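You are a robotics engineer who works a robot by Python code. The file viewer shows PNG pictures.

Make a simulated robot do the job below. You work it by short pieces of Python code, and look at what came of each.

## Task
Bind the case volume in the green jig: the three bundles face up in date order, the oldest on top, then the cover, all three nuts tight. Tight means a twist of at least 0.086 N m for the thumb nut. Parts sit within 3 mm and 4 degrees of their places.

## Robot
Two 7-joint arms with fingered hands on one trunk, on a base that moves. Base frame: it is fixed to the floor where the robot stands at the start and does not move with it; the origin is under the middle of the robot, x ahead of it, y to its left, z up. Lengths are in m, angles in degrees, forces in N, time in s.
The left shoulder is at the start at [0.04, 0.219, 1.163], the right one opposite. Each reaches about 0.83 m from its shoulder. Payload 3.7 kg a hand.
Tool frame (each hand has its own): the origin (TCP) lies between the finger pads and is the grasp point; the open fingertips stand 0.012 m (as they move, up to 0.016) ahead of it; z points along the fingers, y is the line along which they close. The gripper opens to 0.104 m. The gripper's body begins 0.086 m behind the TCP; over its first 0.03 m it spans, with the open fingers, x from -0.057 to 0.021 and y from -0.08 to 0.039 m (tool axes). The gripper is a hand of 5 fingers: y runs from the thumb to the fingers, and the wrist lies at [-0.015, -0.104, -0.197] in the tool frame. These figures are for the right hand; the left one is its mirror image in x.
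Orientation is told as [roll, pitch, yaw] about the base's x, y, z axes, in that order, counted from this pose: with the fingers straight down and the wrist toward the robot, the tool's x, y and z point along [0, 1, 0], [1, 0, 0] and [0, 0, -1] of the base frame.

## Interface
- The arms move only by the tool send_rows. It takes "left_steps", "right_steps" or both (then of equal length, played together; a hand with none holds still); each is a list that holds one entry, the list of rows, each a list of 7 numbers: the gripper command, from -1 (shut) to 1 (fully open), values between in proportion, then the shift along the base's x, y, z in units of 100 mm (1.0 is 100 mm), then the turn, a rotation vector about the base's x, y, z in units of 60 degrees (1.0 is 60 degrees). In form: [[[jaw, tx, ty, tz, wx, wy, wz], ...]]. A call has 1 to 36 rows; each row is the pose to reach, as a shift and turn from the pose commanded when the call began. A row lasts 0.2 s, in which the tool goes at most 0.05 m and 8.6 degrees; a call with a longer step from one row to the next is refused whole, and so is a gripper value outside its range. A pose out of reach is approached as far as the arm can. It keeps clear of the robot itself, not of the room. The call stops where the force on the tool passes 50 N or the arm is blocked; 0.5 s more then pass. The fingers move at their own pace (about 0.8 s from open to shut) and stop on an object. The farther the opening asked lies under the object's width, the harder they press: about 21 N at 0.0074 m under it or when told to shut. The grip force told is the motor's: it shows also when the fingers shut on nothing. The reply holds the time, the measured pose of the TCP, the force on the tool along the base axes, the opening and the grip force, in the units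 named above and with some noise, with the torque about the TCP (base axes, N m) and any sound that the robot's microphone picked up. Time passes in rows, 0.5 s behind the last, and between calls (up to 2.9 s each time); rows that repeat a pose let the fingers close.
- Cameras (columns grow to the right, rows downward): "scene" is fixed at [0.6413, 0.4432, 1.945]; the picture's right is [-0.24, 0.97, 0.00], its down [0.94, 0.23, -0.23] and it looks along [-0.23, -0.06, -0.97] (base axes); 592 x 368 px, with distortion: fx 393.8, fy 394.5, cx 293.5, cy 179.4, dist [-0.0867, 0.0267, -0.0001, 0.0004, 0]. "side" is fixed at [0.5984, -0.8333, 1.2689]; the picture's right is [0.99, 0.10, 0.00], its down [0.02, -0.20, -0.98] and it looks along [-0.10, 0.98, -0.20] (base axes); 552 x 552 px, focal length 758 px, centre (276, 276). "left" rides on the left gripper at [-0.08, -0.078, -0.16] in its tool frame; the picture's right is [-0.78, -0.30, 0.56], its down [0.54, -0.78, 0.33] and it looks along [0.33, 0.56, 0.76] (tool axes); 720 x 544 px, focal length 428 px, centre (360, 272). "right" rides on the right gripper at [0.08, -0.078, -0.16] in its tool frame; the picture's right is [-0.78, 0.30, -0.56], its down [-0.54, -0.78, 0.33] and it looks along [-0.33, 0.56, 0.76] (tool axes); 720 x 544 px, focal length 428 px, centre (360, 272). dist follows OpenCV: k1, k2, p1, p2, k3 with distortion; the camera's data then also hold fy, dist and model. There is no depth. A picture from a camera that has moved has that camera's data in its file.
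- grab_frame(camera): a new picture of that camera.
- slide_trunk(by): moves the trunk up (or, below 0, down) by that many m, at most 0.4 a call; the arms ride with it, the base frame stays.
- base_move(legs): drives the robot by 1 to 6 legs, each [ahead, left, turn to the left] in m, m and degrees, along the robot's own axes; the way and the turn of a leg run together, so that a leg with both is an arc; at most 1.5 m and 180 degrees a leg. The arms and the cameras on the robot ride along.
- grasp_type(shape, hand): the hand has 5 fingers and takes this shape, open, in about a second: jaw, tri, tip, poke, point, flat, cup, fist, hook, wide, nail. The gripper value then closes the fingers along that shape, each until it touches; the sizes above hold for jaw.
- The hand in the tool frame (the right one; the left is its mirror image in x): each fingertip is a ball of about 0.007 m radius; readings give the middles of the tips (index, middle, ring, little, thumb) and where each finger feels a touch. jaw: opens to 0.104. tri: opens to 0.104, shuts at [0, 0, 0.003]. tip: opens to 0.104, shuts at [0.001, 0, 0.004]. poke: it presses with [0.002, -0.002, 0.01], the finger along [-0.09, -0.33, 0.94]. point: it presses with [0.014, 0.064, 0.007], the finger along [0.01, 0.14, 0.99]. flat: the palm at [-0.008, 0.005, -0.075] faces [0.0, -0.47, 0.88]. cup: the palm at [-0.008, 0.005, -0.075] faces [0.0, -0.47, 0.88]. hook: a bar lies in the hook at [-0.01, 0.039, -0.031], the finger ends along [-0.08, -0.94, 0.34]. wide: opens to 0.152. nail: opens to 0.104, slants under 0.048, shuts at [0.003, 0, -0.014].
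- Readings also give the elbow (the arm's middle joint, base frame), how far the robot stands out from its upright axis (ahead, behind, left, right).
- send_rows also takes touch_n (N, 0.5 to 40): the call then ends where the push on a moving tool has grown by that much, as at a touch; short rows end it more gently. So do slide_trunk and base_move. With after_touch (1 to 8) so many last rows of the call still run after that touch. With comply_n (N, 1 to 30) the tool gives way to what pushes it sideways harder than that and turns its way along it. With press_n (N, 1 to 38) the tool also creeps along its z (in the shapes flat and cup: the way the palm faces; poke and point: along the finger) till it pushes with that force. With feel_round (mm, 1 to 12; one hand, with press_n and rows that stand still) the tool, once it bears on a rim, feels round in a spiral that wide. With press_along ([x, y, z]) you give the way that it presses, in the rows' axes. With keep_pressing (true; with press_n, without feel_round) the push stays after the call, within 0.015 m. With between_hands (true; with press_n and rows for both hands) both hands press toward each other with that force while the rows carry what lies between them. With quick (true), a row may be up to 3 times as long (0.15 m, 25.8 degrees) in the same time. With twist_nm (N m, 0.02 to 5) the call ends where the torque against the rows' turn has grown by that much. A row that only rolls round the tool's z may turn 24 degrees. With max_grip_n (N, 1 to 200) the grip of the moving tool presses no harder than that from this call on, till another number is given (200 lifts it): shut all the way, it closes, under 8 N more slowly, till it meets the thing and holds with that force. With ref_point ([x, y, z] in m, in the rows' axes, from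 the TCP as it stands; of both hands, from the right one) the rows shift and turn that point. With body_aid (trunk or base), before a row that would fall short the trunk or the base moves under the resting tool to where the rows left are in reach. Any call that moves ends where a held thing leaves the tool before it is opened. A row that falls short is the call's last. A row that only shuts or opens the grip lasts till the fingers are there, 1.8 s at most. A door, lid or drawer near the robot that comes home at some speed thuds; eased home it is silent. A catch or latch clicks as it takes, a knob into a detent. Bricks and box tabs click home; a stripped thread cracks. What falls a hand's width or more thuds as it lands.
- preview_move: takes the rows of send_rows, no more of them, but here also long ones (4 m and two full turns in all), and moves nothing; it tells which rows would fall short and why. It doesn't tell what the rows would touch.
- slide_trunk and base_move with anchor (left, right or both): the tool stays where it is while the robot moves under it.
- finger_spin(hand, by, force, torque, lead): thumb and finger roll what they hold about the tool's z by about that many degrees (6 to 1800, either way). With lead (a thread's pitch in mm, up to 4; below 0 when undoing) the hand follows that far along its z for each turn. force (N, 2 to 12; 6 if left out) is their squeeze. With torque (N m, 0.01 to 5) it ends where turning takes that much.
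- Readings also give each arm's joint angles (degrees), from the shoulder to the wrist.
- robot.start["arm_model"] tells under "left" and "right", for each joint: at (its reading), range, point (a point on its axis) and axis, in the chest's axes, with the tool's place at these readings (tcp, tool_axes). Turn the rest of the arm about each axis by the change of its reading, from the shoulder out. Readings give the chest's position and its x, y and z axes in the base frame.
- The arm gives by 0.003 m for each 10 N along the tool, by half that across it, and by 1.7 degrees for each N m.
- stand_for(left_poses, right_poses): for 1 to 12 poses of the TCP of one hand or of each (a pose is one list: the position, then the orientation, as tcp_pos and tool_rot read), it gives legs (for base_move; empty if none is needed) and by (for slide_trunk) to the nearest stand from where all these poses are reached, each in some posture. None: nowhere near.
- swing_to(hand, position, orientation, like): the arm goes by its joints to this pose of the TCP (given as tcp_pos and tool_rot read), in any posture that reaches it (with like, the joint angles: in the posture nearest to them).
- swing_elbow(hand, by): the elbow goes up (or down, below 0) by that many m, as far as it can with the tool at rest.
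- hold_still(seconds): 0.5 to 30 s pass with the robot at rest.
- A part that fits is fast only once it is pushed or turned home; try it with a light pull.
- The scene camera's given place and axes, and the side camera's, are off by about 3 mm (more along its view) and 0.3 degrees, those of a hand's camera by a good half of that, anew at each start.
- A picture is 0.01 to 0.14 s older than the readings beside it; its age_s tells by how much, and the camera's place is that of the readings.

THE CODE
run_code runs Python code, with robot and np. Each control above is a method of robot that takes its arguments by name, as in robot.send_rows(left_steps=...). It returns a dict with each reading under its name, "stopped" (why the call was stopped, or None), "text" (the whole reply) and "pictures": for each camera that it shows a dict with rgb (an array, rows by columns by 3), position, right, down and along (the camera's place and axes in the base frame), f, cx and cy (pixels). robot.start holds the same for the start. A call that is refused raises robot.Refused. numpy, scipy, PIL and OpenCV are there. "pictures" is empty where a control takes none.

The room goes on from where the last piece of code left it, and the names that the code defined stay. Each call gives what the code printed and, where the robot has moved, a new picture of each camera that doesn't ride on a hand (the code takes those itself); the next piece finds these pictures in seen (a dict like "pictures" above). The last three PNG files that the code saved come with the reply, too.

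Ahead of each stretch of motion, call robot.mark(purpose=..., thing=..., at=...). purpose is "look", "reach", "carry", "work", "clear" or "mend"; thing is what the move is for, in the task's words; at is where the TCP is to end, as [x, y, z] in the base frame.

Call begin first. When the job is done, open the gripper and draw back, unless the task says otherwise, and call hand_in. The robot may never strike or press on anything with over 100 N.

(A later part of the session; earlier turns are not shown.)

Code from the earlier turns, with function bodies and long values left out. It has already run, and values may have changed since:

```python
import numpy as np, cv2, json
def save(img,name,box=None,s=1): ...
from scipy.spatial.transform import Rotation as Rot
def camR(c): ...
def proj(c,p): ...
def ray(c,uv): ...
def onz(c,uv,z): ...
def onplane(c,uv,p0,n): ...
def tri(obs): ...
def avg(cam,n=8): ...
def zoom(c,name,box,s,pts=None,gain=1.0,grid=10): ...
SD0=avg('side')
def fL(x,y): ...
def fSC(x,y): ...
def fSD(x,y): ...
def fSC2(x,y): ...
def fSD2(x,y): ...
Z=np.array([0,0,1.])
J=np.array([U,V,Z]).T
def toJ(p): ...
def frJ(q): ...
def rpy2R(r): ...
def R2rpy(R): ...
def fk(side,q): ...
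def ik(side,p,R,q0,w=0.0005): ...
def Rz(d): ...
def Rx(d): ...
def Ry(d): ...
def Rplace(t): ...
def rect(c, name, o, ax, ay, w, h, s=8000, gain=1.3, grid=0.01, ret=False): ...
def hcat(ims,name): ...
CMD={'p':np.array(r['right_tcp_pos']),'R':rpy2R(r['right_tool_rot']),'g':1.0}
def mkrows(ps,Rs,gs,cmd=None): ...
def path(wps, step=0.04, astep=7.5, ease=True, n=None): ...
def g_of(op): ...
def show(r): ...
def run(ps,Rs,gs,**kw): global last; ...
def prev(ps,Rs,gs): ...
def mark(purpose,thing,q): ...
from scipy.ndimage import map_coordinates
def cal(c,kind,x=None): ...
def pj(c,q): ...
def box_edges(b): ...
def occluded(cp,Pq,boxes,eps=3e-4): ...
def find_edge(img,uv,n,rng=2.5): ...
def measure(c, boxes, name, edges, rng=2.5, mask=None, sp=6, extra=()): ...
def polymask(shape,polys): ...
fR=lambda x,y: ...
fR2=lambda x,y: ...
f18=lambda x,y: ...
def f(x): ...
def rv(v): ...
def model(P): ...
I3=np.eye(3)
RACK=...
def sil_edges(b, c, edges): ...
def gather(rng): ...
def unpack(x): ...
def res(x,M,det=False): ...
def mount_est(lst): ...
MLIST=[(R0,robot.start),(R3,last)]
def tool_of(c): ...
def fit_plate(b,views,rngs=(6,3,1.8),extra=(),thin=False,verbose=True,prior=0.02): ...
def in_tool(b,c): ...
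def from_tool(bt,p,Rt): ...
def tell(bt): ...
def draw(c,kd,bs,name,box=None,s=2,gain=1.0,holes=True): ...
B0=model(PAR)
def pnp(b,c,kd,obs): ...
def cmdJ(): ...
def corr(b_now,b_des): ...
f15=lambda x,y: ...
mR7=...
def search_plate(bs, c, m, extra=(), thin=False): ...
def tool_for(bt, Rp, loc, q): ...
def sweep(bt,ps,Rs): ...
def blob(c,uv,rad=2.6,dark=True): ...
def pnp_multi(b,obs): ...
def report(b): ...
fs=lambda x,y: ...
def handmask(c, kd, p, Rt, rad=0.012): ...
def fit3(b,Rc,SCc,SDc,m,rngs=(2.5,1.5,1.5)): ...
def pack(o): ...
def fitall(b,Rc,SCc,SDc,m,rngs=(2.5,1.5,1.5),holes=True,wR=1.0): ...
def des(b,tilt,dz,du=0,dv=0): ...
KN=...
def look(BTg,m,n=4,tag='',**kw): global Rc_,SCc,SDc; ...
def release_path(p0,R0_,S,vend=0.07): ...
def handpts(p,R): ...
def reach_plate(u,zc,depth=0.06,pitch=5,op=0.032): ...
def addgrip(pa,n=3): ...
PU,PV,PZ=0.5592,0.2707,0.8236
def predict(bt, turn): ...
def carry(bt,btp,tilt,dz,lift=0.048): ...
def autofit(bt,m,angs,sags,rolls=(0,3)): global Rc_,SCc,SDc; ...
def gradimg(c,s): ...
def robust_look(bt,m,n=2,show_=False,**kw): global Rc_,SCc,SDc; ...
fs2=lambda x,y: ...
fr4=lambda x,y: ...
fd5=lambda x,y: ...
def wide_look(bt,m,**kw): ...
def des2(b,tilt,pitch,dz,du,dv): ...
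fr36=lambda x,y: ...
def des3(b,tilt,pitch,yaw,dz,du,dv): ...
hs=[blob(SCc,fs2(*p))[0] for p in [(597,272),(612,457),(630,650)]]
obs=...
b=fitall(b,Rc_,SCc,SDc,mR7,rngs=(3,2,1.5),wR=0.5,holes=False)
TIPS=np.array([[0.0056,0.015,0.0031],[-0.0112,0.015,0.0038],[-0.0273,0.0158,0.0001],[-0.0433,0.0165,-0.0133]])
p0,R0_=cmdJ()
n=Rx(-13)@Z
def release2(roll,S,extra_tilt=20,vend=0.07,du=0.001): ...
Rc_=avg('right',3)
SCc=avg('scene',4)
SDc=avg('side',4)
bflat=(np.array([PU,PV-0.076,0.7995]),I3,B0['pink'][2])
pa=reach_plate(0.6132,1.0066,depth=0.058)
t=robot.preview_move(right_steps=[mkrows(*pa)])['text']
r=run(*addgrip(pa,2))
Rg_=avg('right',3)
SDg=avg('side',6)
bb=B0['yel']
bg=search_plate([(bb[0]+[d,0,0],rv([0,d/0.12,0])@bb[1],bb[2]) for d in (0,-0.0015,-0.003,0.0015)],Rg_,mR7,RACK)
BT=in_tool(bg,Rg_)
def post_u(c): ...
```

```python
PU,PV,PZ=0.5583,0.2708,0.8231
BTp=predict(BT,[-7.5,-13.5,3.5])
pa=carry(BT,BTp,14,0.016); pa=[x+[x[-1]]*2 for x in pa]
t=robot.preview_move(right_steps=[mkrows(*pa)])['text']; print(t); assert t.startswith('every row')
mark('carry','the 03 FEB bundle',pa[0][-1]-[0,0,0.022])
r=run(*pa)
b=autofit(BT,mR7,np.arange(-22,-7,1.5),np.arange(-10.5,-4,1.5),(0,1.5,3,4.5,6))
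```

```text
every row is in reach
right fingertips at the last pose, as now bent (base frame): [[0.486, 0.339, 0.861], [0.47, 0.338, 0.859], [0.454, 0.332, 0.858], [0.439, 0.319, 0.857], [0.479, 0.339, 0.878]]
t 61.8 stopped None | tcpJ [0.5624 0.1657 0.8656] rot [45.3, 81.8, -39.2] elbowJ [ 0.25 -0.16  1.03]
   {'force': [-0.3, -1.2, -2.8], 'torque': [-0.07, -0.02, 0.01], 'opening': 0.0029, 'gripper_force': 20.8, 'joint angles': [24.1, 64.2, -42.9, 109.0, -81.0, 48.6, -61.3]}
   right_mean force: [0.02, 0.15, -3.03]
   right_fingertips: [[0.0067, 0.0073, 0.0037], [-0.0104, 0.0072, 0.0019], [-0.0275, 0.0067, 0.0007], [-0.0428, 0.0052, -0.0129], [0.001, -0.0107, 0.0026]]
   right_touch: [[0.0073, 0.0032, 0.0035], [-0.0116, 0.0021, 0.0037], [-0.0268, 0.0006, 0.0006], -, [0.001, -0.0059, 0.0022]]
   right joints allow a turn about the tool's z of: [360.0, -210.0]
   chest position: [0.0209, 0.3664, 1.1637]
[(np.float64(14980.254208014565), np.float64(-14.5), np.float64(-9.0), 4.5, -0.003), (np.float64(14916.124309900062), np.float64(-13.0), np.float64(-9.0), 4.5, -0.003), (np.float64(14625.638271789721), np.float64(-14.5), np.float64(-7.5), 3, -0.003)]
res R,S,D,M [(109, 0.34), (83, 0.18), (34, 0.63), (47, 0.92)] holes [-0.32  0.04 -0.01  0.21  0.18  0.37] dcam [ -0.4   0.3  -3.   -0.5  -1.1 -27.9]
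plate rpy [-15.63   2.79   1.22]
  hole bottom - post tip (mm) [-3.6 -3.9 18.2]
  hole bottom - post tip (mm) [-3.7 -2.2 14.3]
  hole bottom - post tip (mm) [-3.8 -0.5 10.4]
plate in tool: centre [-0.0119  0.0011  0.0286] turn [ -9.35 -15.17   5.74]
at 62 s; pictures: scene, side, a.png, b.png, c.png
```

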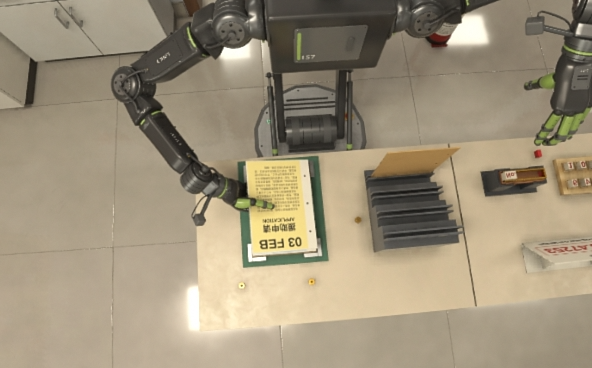

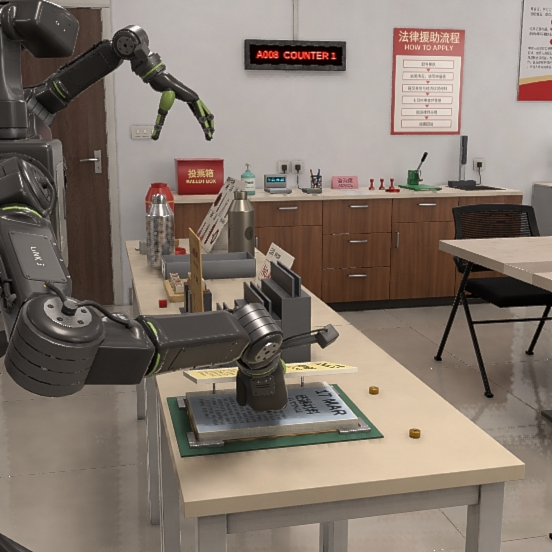

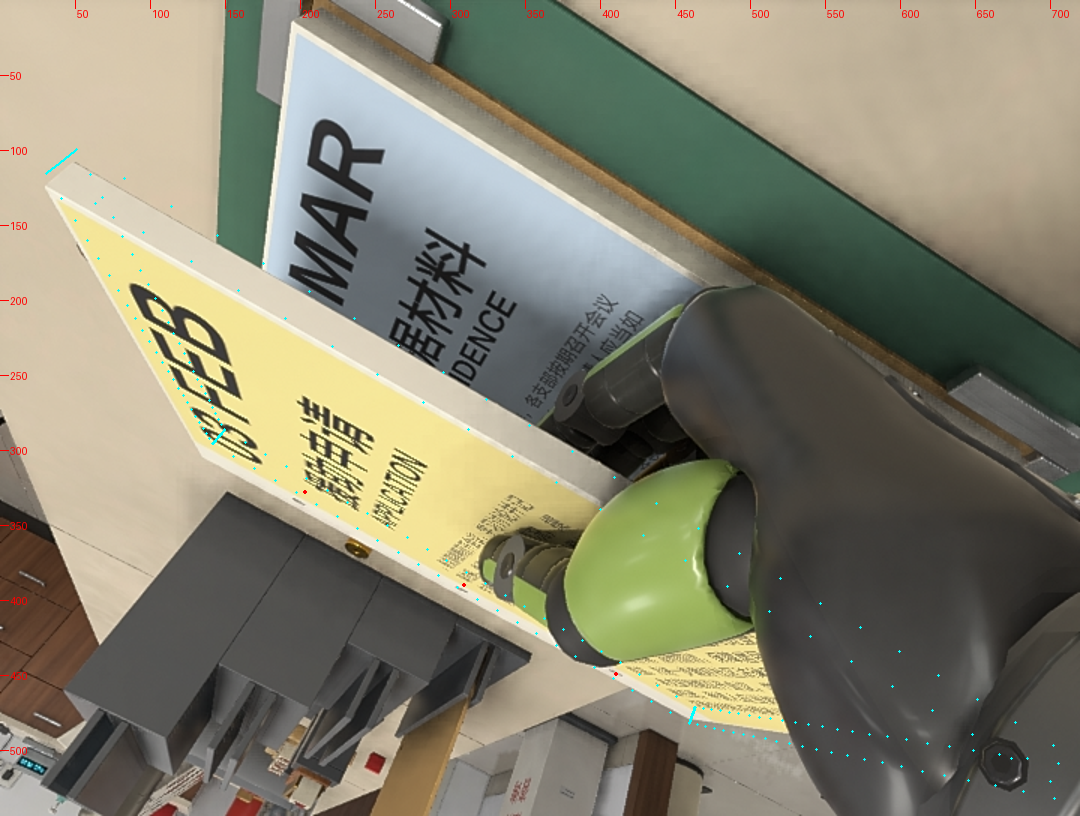

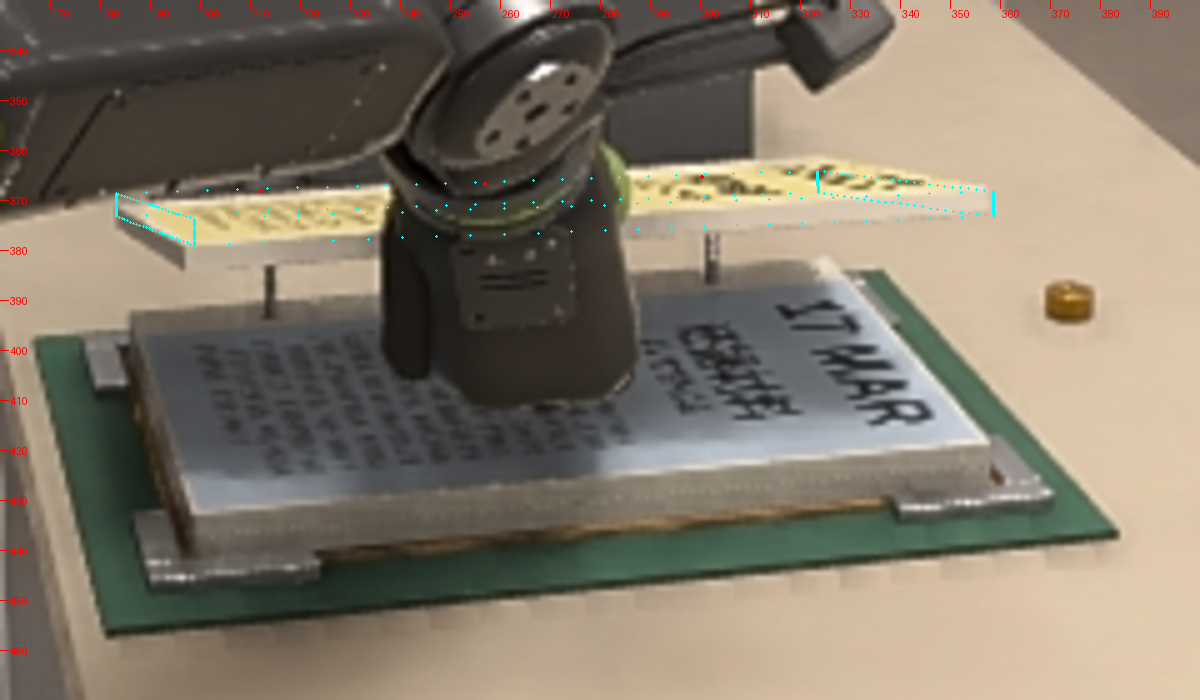

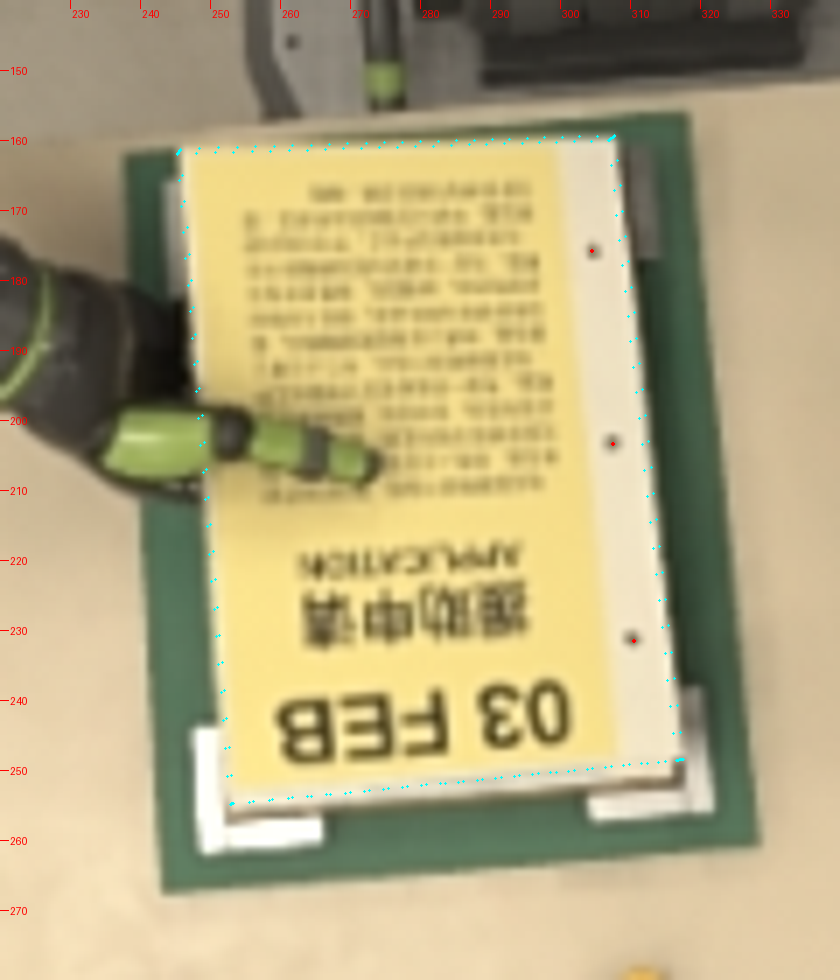

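```python
def manual(b,sc,rt,sd,m=mR7,**kw):
    obs=[(SCc,'scene',[x,0.076,b[2][2]*0.7],blob(SCc,fs2(*p))[0]) for x,p in zip((-0.08,0,0.08),sc)]
    obs+=[(Rc_,'right',l,u) for l,u in rt]+[(SDc,'side',l,fd5(*u)) for l,u in sd]
    b=pnp_multi(b,obs); b=fitall(b,Rc_,SCc,SDc,m,rngs=(3,2,1.5),wR=0.5,**kw); report(b); tell(in_tool(b,Rc_)); return b
b=manual(b,[(593,251),(612,443),(632,640)],[([0.08,0.076,0.004],f15(299,502)),([0,0.076,0.004],f15(462,589)),([0.1285,-0.091,0.004],f15(46,187)),([0.1285,-0.091,-0.004],f15(74,162))],[([-0.1285,-0.091,-0.004],(185,268)),([0.1285,-0.091,0.004],(990,188))])
BT=in_tool(b,Rc_)
for tl in (13,14,15,16):
    p1,R1_=corr(b,des(b,tl,0.0)); print(tl,p1,'knuckle z',(p1+KN@R1_.T)[:,2].min())
p,Rt=tool_of(Rc_); pc,Rc=cmdJ(); print(p-pc,Rot.from_matrix(Rt@Rc.T).as_rotvec(degrees=True))
draw(Rc_,'right',[b],'a.png',s=1.5); draw(SDc,'side',[b],'b.png',box=(160,330,400,470),s=5)
```

```text
pnp res [ 0.1 -0.   0.4 -0.   0.6  0.1  0.3 -0.1 -0.1  0.1 -0.8  0.1  0.8 -0.3  0.4  0.2 -0.7 -0.9]
res R,S,D,M [(150, 0.2), (76, 0.12), (42, 0.22), (71, 0.07)] holes [-0.18  0.03  0.04 -0.01  0.14  0.08] dcam [ 1.1 -1.  -0.2 -1.  -0.6 -1.1]
plate rpy [-14.35   0.52   0.95]
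  hole bottom - post tip (mm) [-3.9 -3.2 15.7]
  hole bottom - post tip (mm) [-3.9 -1.9 15. ]
  hole bottom - post tip (mm) [-4.  -0.6 14.3]
plate in tool: centre [-0.0134  0.0019  0.0281] turn [ -7.83 -14.42   3.73]
13 [0.565  0.1664 0.8505] knuckle z 0.8099299298018208
14 [0.565  0.1669 0.8523] knuckle z 0.8122865547612427
15 [0.565  0.1674 0.8541] knuckle z 0.8146464736008365
16 [0.565  0.168  0.8559] knuckle z 0.8170089674664627
[-0.0008  0.001  -0.001 ] [-0.0224  0.0907  0.11  ]
at 62 s; pictures: a.png, b.png
```

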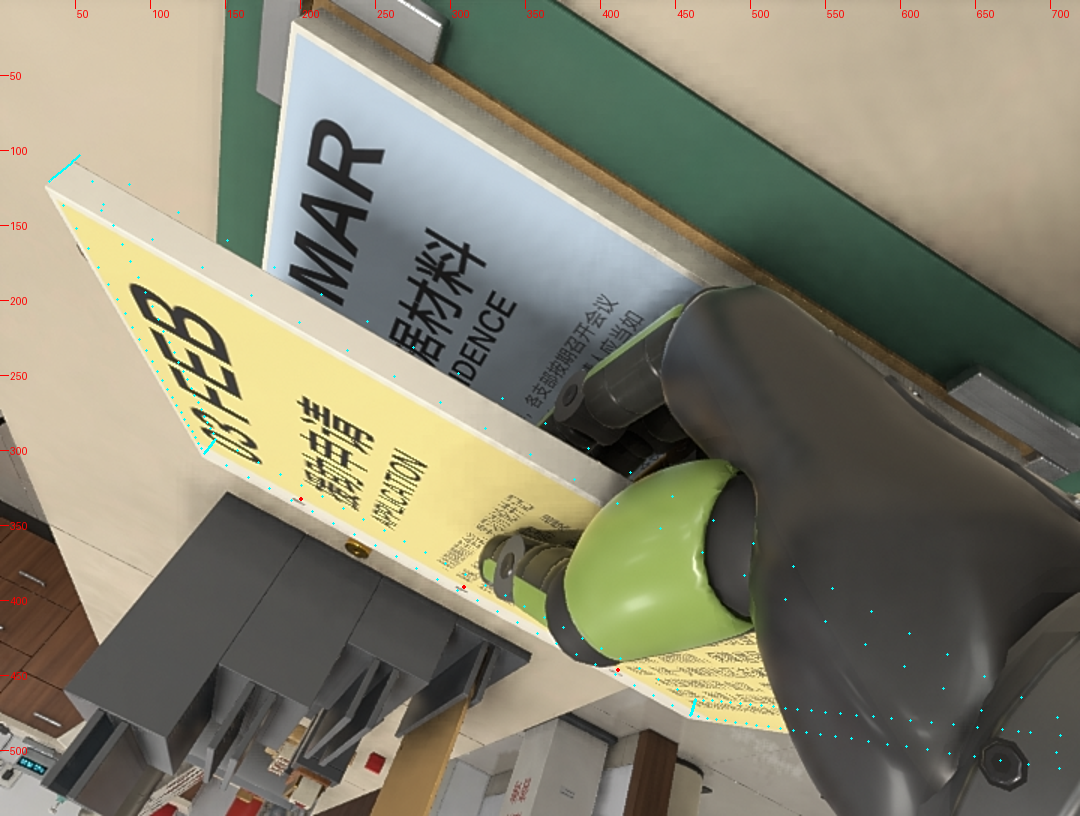

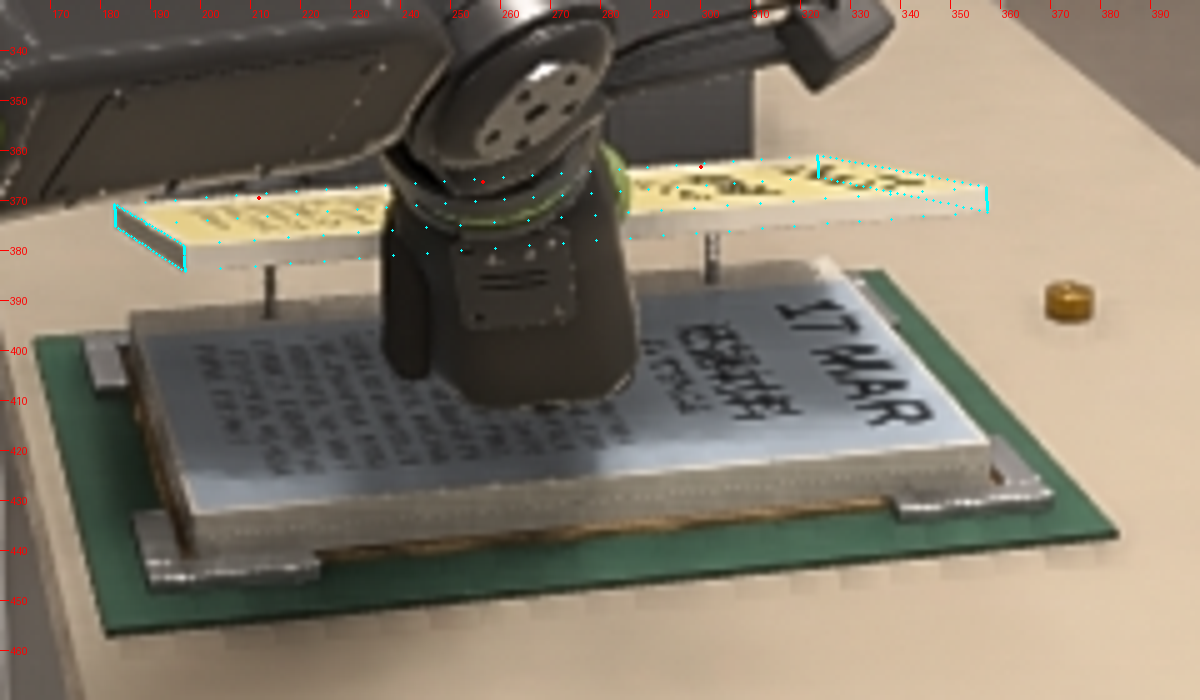

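```python
p1,R1_=corr(b,des(b,14.5,0.003,dv=-0.0003))
pa=path([(p1,R1_,-1)],step=0.005,astep=1); pa=[x+[x[-1]]*2 for x in pa]
r=run(*pa)
b=robust_look(BT,mR7,wR=0.5,show_=True)
```

```text
t 63.1 stopped None | tcpJ [0.5628 0.1694 0.8538] rot [46.6, 81.3, -38.8] elbowJ [ 0.25 -0.16  1.03]
   {'force': [0.2, -0.6, -2.1], 'torque': [-0.08, -0.06, -0.01], 'opening': 0.0024, 'gripper_force': 20.9, 'joint angles': [23.2, 63.3, -43.7, 108.6, -83.2, 46.6, -60.6]}
   right_mean force: [-0.13, 0.36, -3.04]
   right_fingertips: [[0.0078, 0.0072, 0.0035], [-0.0104, 0.0072, 0.0019], [-0.0275, 0.0067, 0.0007], [-0.0428, 0.0052, -0.0129], [0.001, -0.0107, 0.0026]]
   right_touch: [[0.0085, 0.0034, 0.0037], [-0.0104, 0.0023, 0.0045], [-0.0273, 0.0007, 0.0012], -, [0.0008, -0.006, 0.0022]]
   right joints allow a turn about the tool's z of: [360.0, -210.0]
   chest position: [0.0209, 0.3664, 1.1637]
res R,S,D,M [(149, 0.09), (94, 0.18), (41, 0.26), (73, 0.09)] holes [-0.07  0.13  0.18  0.13 -0.02 -0.05] dcam [ 0.8 -0.7  0.4  0.8 -0.6 -2.7]
plate rpy [-15.09  -1.07  -0.81]
  hole bottom - post tip (mm) [1.9 1.3 0.5]
  hole bottom - post tip (mm) [1.9 0.1 1.9]
  hole bottom - post tip (mm) [ 1.8 -1.   3.4]
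plate in tool: centre [-0.013   0.0016  0.0289] turn [ -8.24 -13.52   2.78]
at 63 s; pictures: scene, side, a.png, b.png, c.png
```

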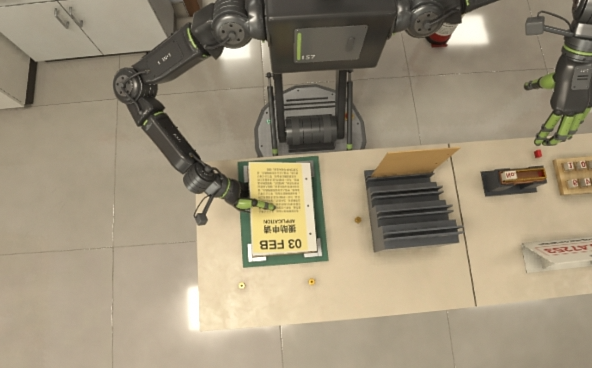

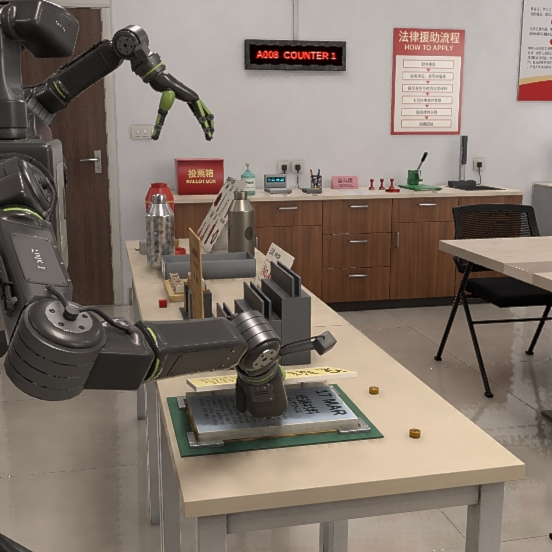

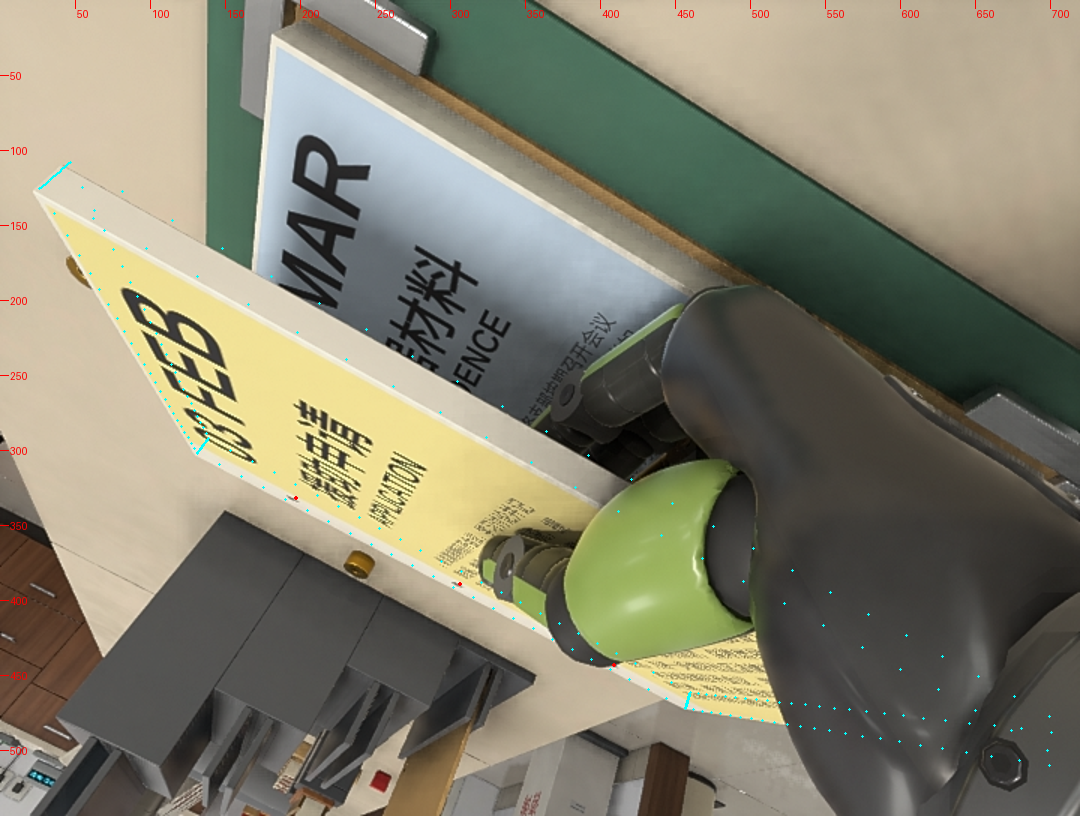

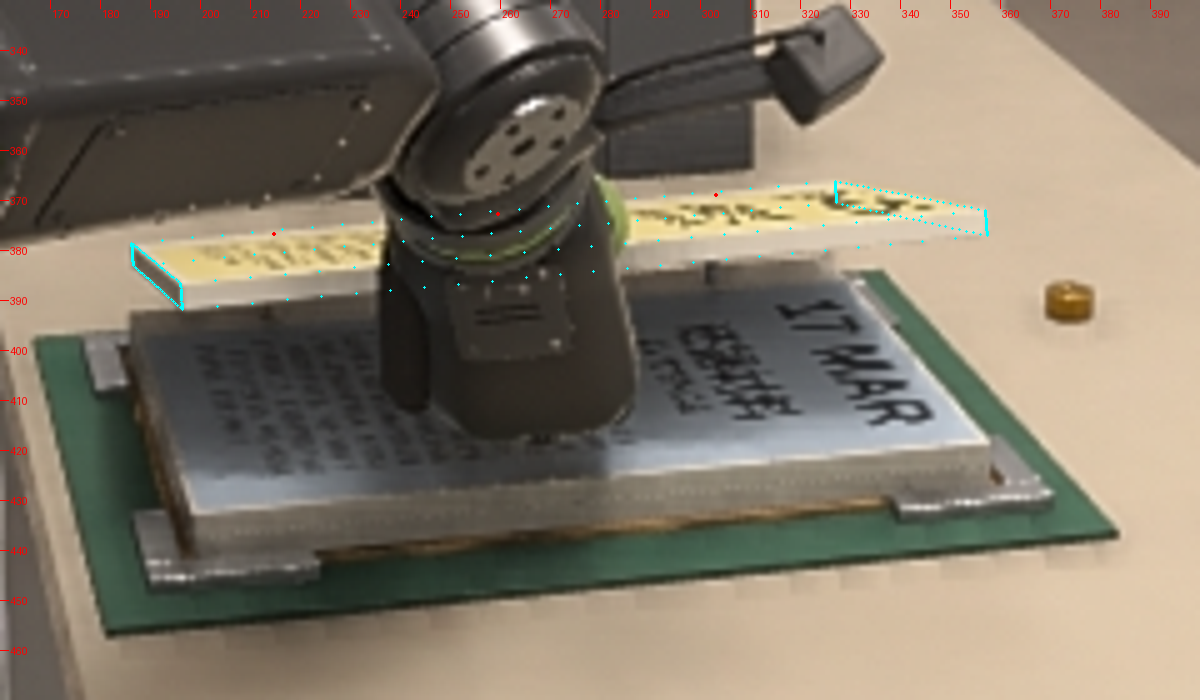

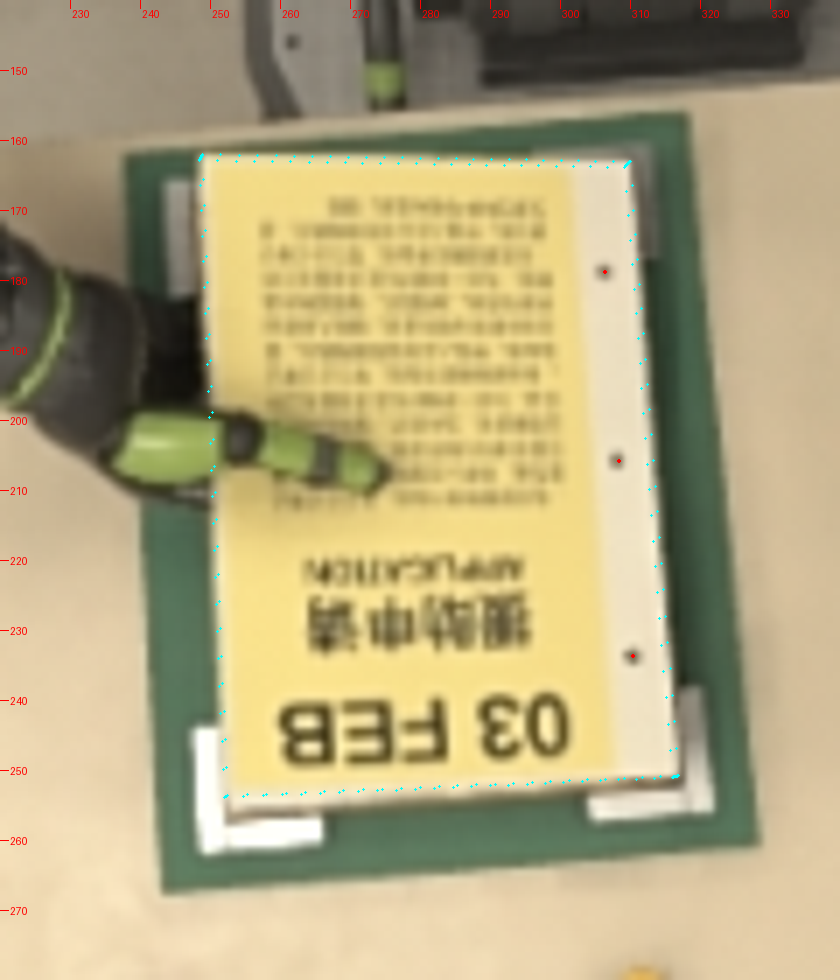

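```python
BT=in_tool(b,Rc_)
pA,RA=corr(b,des3(b,15,-0.5,-0.35,0.0012,0.0008,-0.0003)); pB,RB=corr(b,des3(b,15,-0.4,-0.3,-0.009,0.0006,-0.0008))
print(pB,(pB+KN@RB.T)[:,2].min())
ps=[pA]+[pA+(pB-pA)*k/5 for k in range(1,6)]+[pB,pB]; Rs=[RA]*4+[RB]*4
mark('carry','the 03 FEB bundle',pB)
r=run(ps,Rs,[-1]*8,touch_n=4)
def snap():
    global Rc_,SCc,SDc
    Rc_=avg('right',2); SCc=avg('scene',4); SDc=avg('side',3)
    zoom(Rc_,'a.png',(100,250,480,520),3.6); zoom(SDc,'b.png',(160,330,400,470),5); zoom(SCc,'c.png',(220,140,340,280),7)
snap()
```

```text
[0.565  0.1659 0.845 ] 0.8053930427207464
t 64.9 stopped None | tcpJ [0.5629 0.1663 0.8476] rot [45.5, 81.9, -39.3] elbowJ [ 0.25 -0.16  1.02]
   {'force': [0.6, 0.9, -0.7], 'torque': [-0.09, -0.1, -0.02], 'opening': 0.0029, 'gripper_force': 21.4, 'joint angles': [22.7, 62.6, -43.7, 106.7, -81.8, 47.0, -63.2]}
   right_mean force: [0.63, 0.04, -0.42]
   right_fingertips: [[0.0051, 0.0066, 0.004], [-0.012, 0.0072, 0.0029], [-0.0281, 0.0055, 0.0005], [-0.0428, 0.0052, -0.0129], [-0.0001, -0.0102, 0.0027]]
   right_touch: [[0.0053, 0.0031, 0.0036], [-0.0105, 0.0023, 0.0035], [-0.0278, 0.0009, -0.0001], -, [-0.0003, -0.0057, 0.0024]]
   right joints allow a turn about the tool's z of: [360.0, -210.0]
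   chest position: [0.0208, 0.3664, 1.1637]
at 65 s; pictures: scene, side, a.png, b.png, c.png
```

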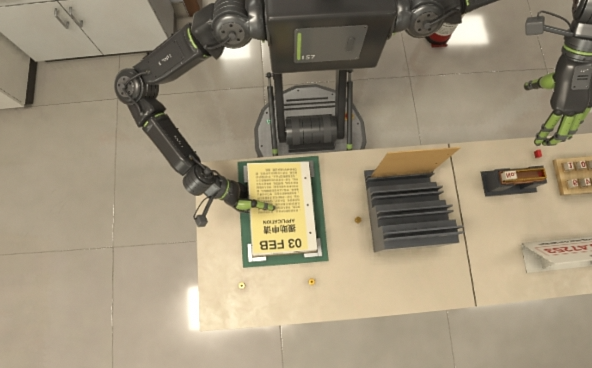

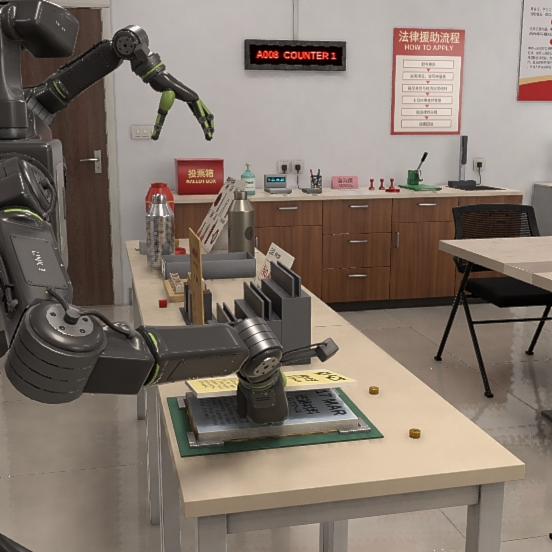

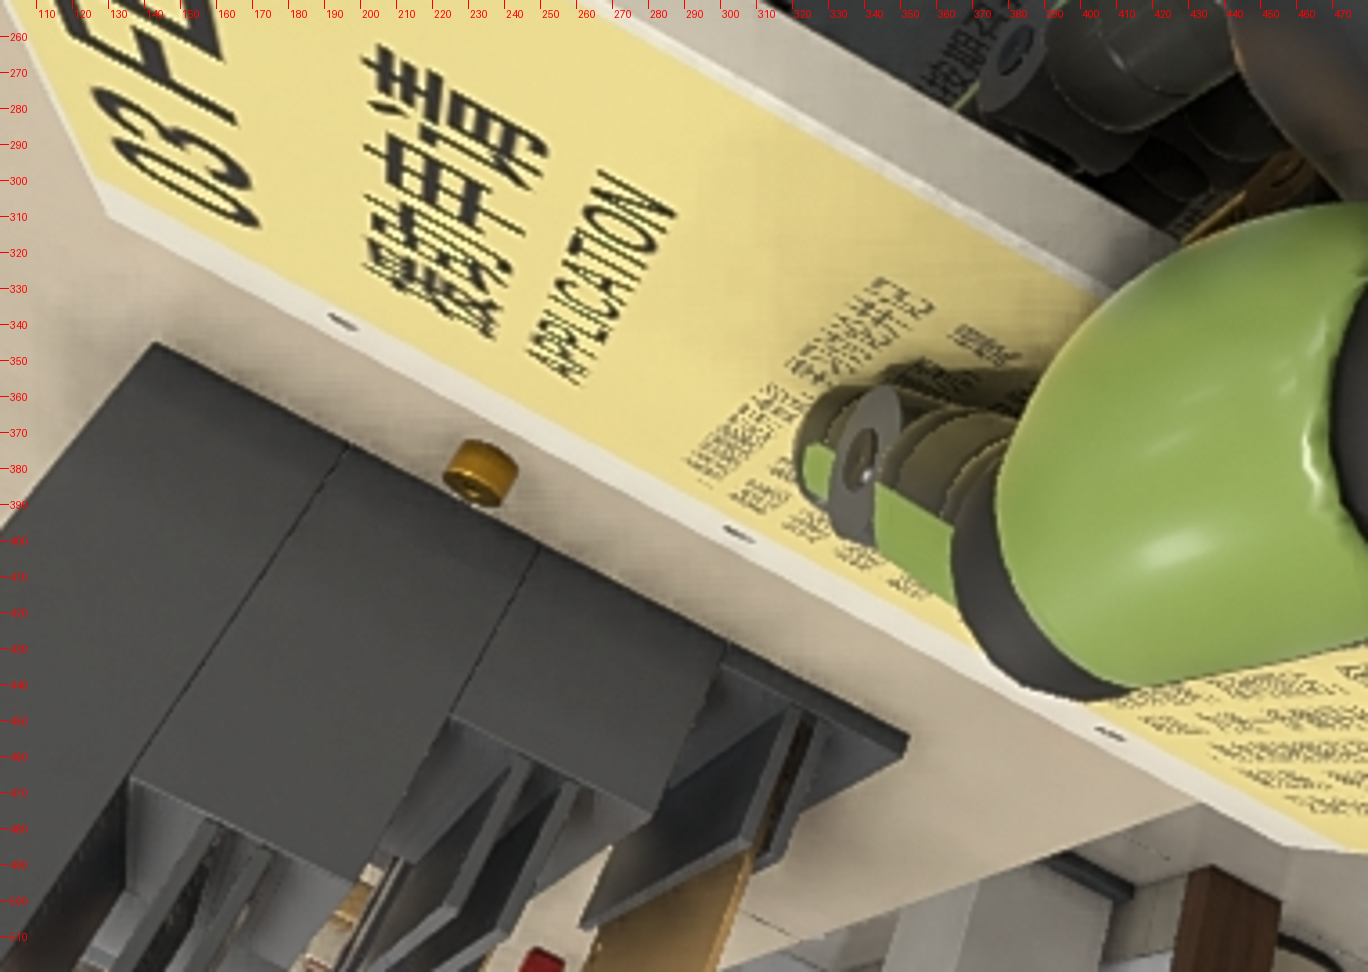

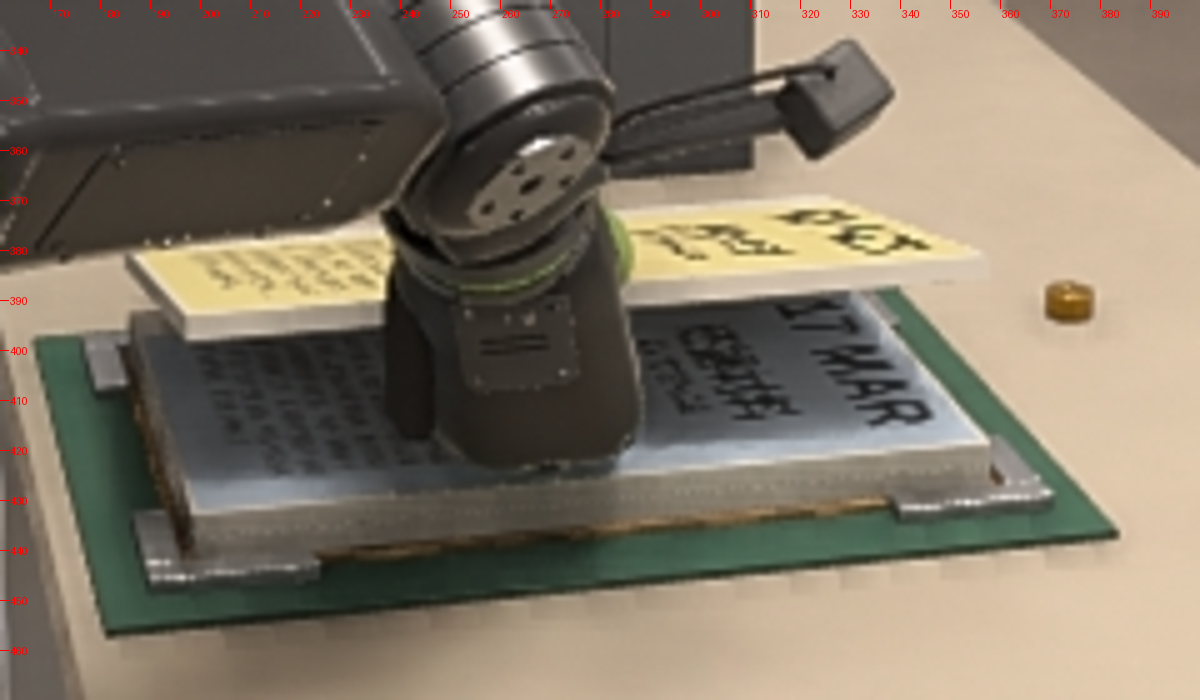

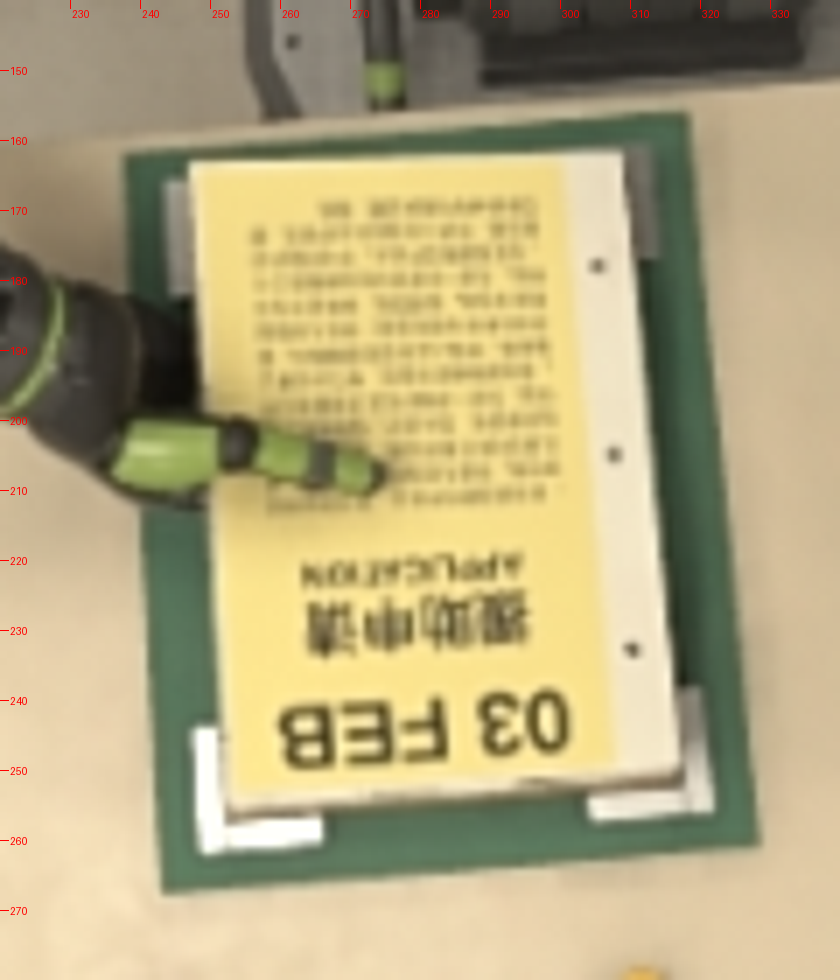

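```python
b=manual(b,[(598,266),(614,455),(632,650)],[([x,0.076,0.004],fr36(*u)) for x,u in [(0.08,(343,321)),(0,(739,534)),(-0.08,(1111,735))]],[([-0.1285,-0.091,-0.004],(186,339)),([0.1285,-0.091,0.004],(988,254))],holes=False)
p,Rt=tool_of(Rc_); pc,Rc=cmdJ(); print(p,pc,Rot.from_matrix(Rt@Rc.T).as_rotvec(degrees=True)); print((p+KN@Rt.T)); print(Rt)
F=toJ(r['right_mean force']); Tq=toJ(r['right_torque']); print(F,Tq)
draw(SDc,'side',[b],'b.png',box=(160,330,400,470),s=5)
```

```text
pnp res [-0.4 -0.1 -0.3 -0.1 -0.3 -0.2  0.4  0.2 -0.3 -0.  -0.2 -0.1  0.1  0.1 -0.1 -0.1]
res R,S,D,M [(157, 0.13), (96, 0.18), (38, 0.12), (74, 0.06)] holes [] dcam [-0.3 -0.4  0.5  0.3  0.1 -2.7]
plate rpy [-11.99   0.39   0.17]
  hole bottom - post tip (mm) [-1.3 -0.6 -0.2]
  hole bottom - post tip (mm) [-1.3 -0.4 -0.8]
  hole bottom - post tip (mm) [-1.3 -0.1 -1.3]
plate in tool: centre [-0.013  -0.0001  0.0298] turn [ -5.62 -14.07   4.06]
[0.563  0.1651 0.8462] [0.565  0.1659 0.845 ] [ 0.1528 -0.1971  0.045 ]
[[0.5485 0.1336 0.8065]
 [0.5365 0.0855 0.8134]
 [0.5317 0.1379 0.8087]
 [0.5642 0.1308 0.8171]
 [0.5074 0.1341 0.8154]
 [0.4887 0.093  0.824 ]
 [0.5663 0.0789 0.8205]]
[[ 0.9689  0.0757  0.2355]
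 [-0.2256 -0.1196  0.9668]
 [ 0.1014 -0.9899 -0.0988]]
[ 0.6101 -0.162  -0.42  ] [-0.1171 -0.0663 -0.02  ]
at 65 s; pictures: b.png
```

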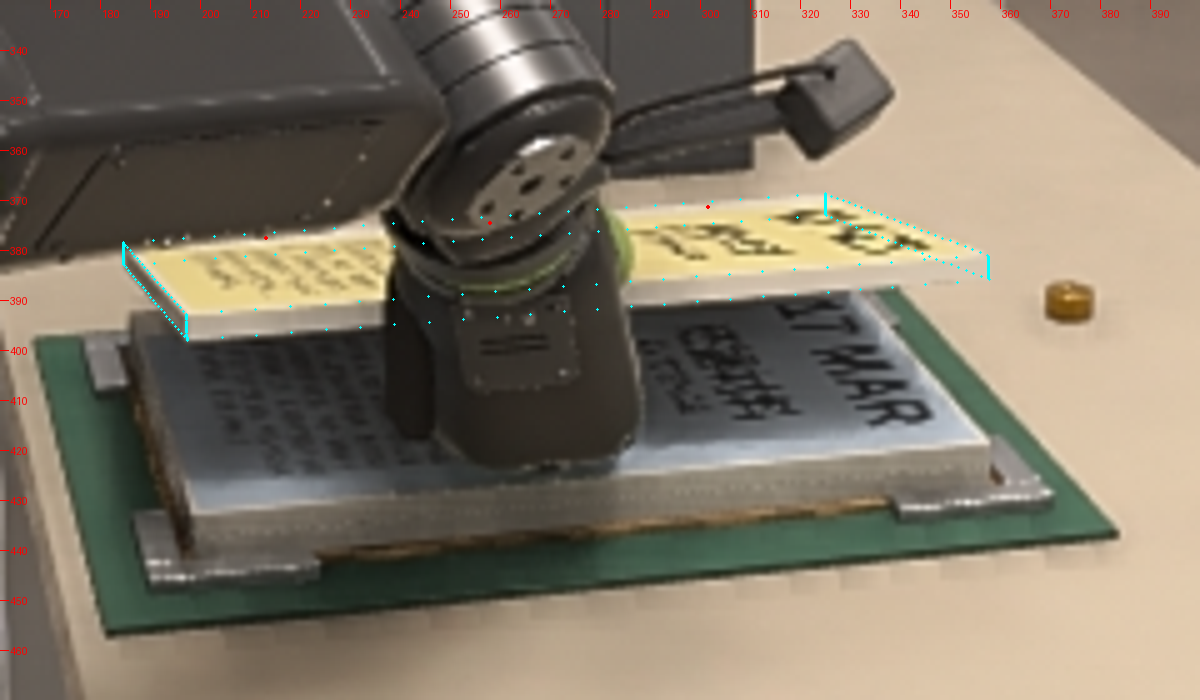

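```python
BT=in_tool(b,Rc_); p0,R0_=cmdJ()
seq=[(0.0008,0.0,0.0008,1.5),(0.0012,0.0002,0.0002,3),(0.0012,0.0005,-0.0005,4.5),(0.0010,0.0008,-0.0012,6),(0.0010,0.0008,-0.0012,6),(0.0010,0.0008,-0.0012,6)]
ps=[p0+s_[:3] for s_ in seq]; Rs=[Rx(-s_[3])@R0_ for s_ in seq]
print([(p+KN@R.T)[:,2].min().round(4) for p,R in zip(ps,Rs)])
mark('work','the 03 FEB bundle',ps[-1])
r=run(ps,Rs,[-1]*len(ps)); snap()
```

```text
[np.float64(0.807), np.float64(0.8073), np.float64(0.8075), np.float64(0.8077), np.float64(0.8077), np.float64(0.8077)]
t 66.2 stopped None | tcpJ [0.5618 0.1676 0.8446] rot [29.4, 76.4, -55.3] elbowJ [ 0.25 -0.15  1.03]
   {'force': [-2.1, -0.4, -2.4], 'torque': [0.04, 0.08, 0.02], 'opening': 0.0027, 'gripper_force': 20.9, 'joint angles': [26.5, 62.7, -46.2, 109.4, -90.7, 50.3, -54.4]}
   right_mean force: [-0.76, -0.61, -1.74]
   right_fingertips: [[0.0087, 0.0067, 0.0042], [-0.0108, 0.0057, 0.0023], [-0.0272, 0.006, 0.0002], [-0.0428, 0.0052, -0.0129], [0.0012, -0.0114, 0.0035]]
   right_touch: [[0.0103, 0.0031, 0.0031], [-0.0108, 0.0009, 0.0029], [-0.0271, -0.0002, -0.0001], -, [-0.0004, -0.0062, 0.0029]]
   right joints allow a turn about the tool's z of: [360.0, -210.0]
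   chest position: [0.0205, 0.3662, 1.1637]
at 66 s; pictures: scene, side, a.png, b.png, c.png
```

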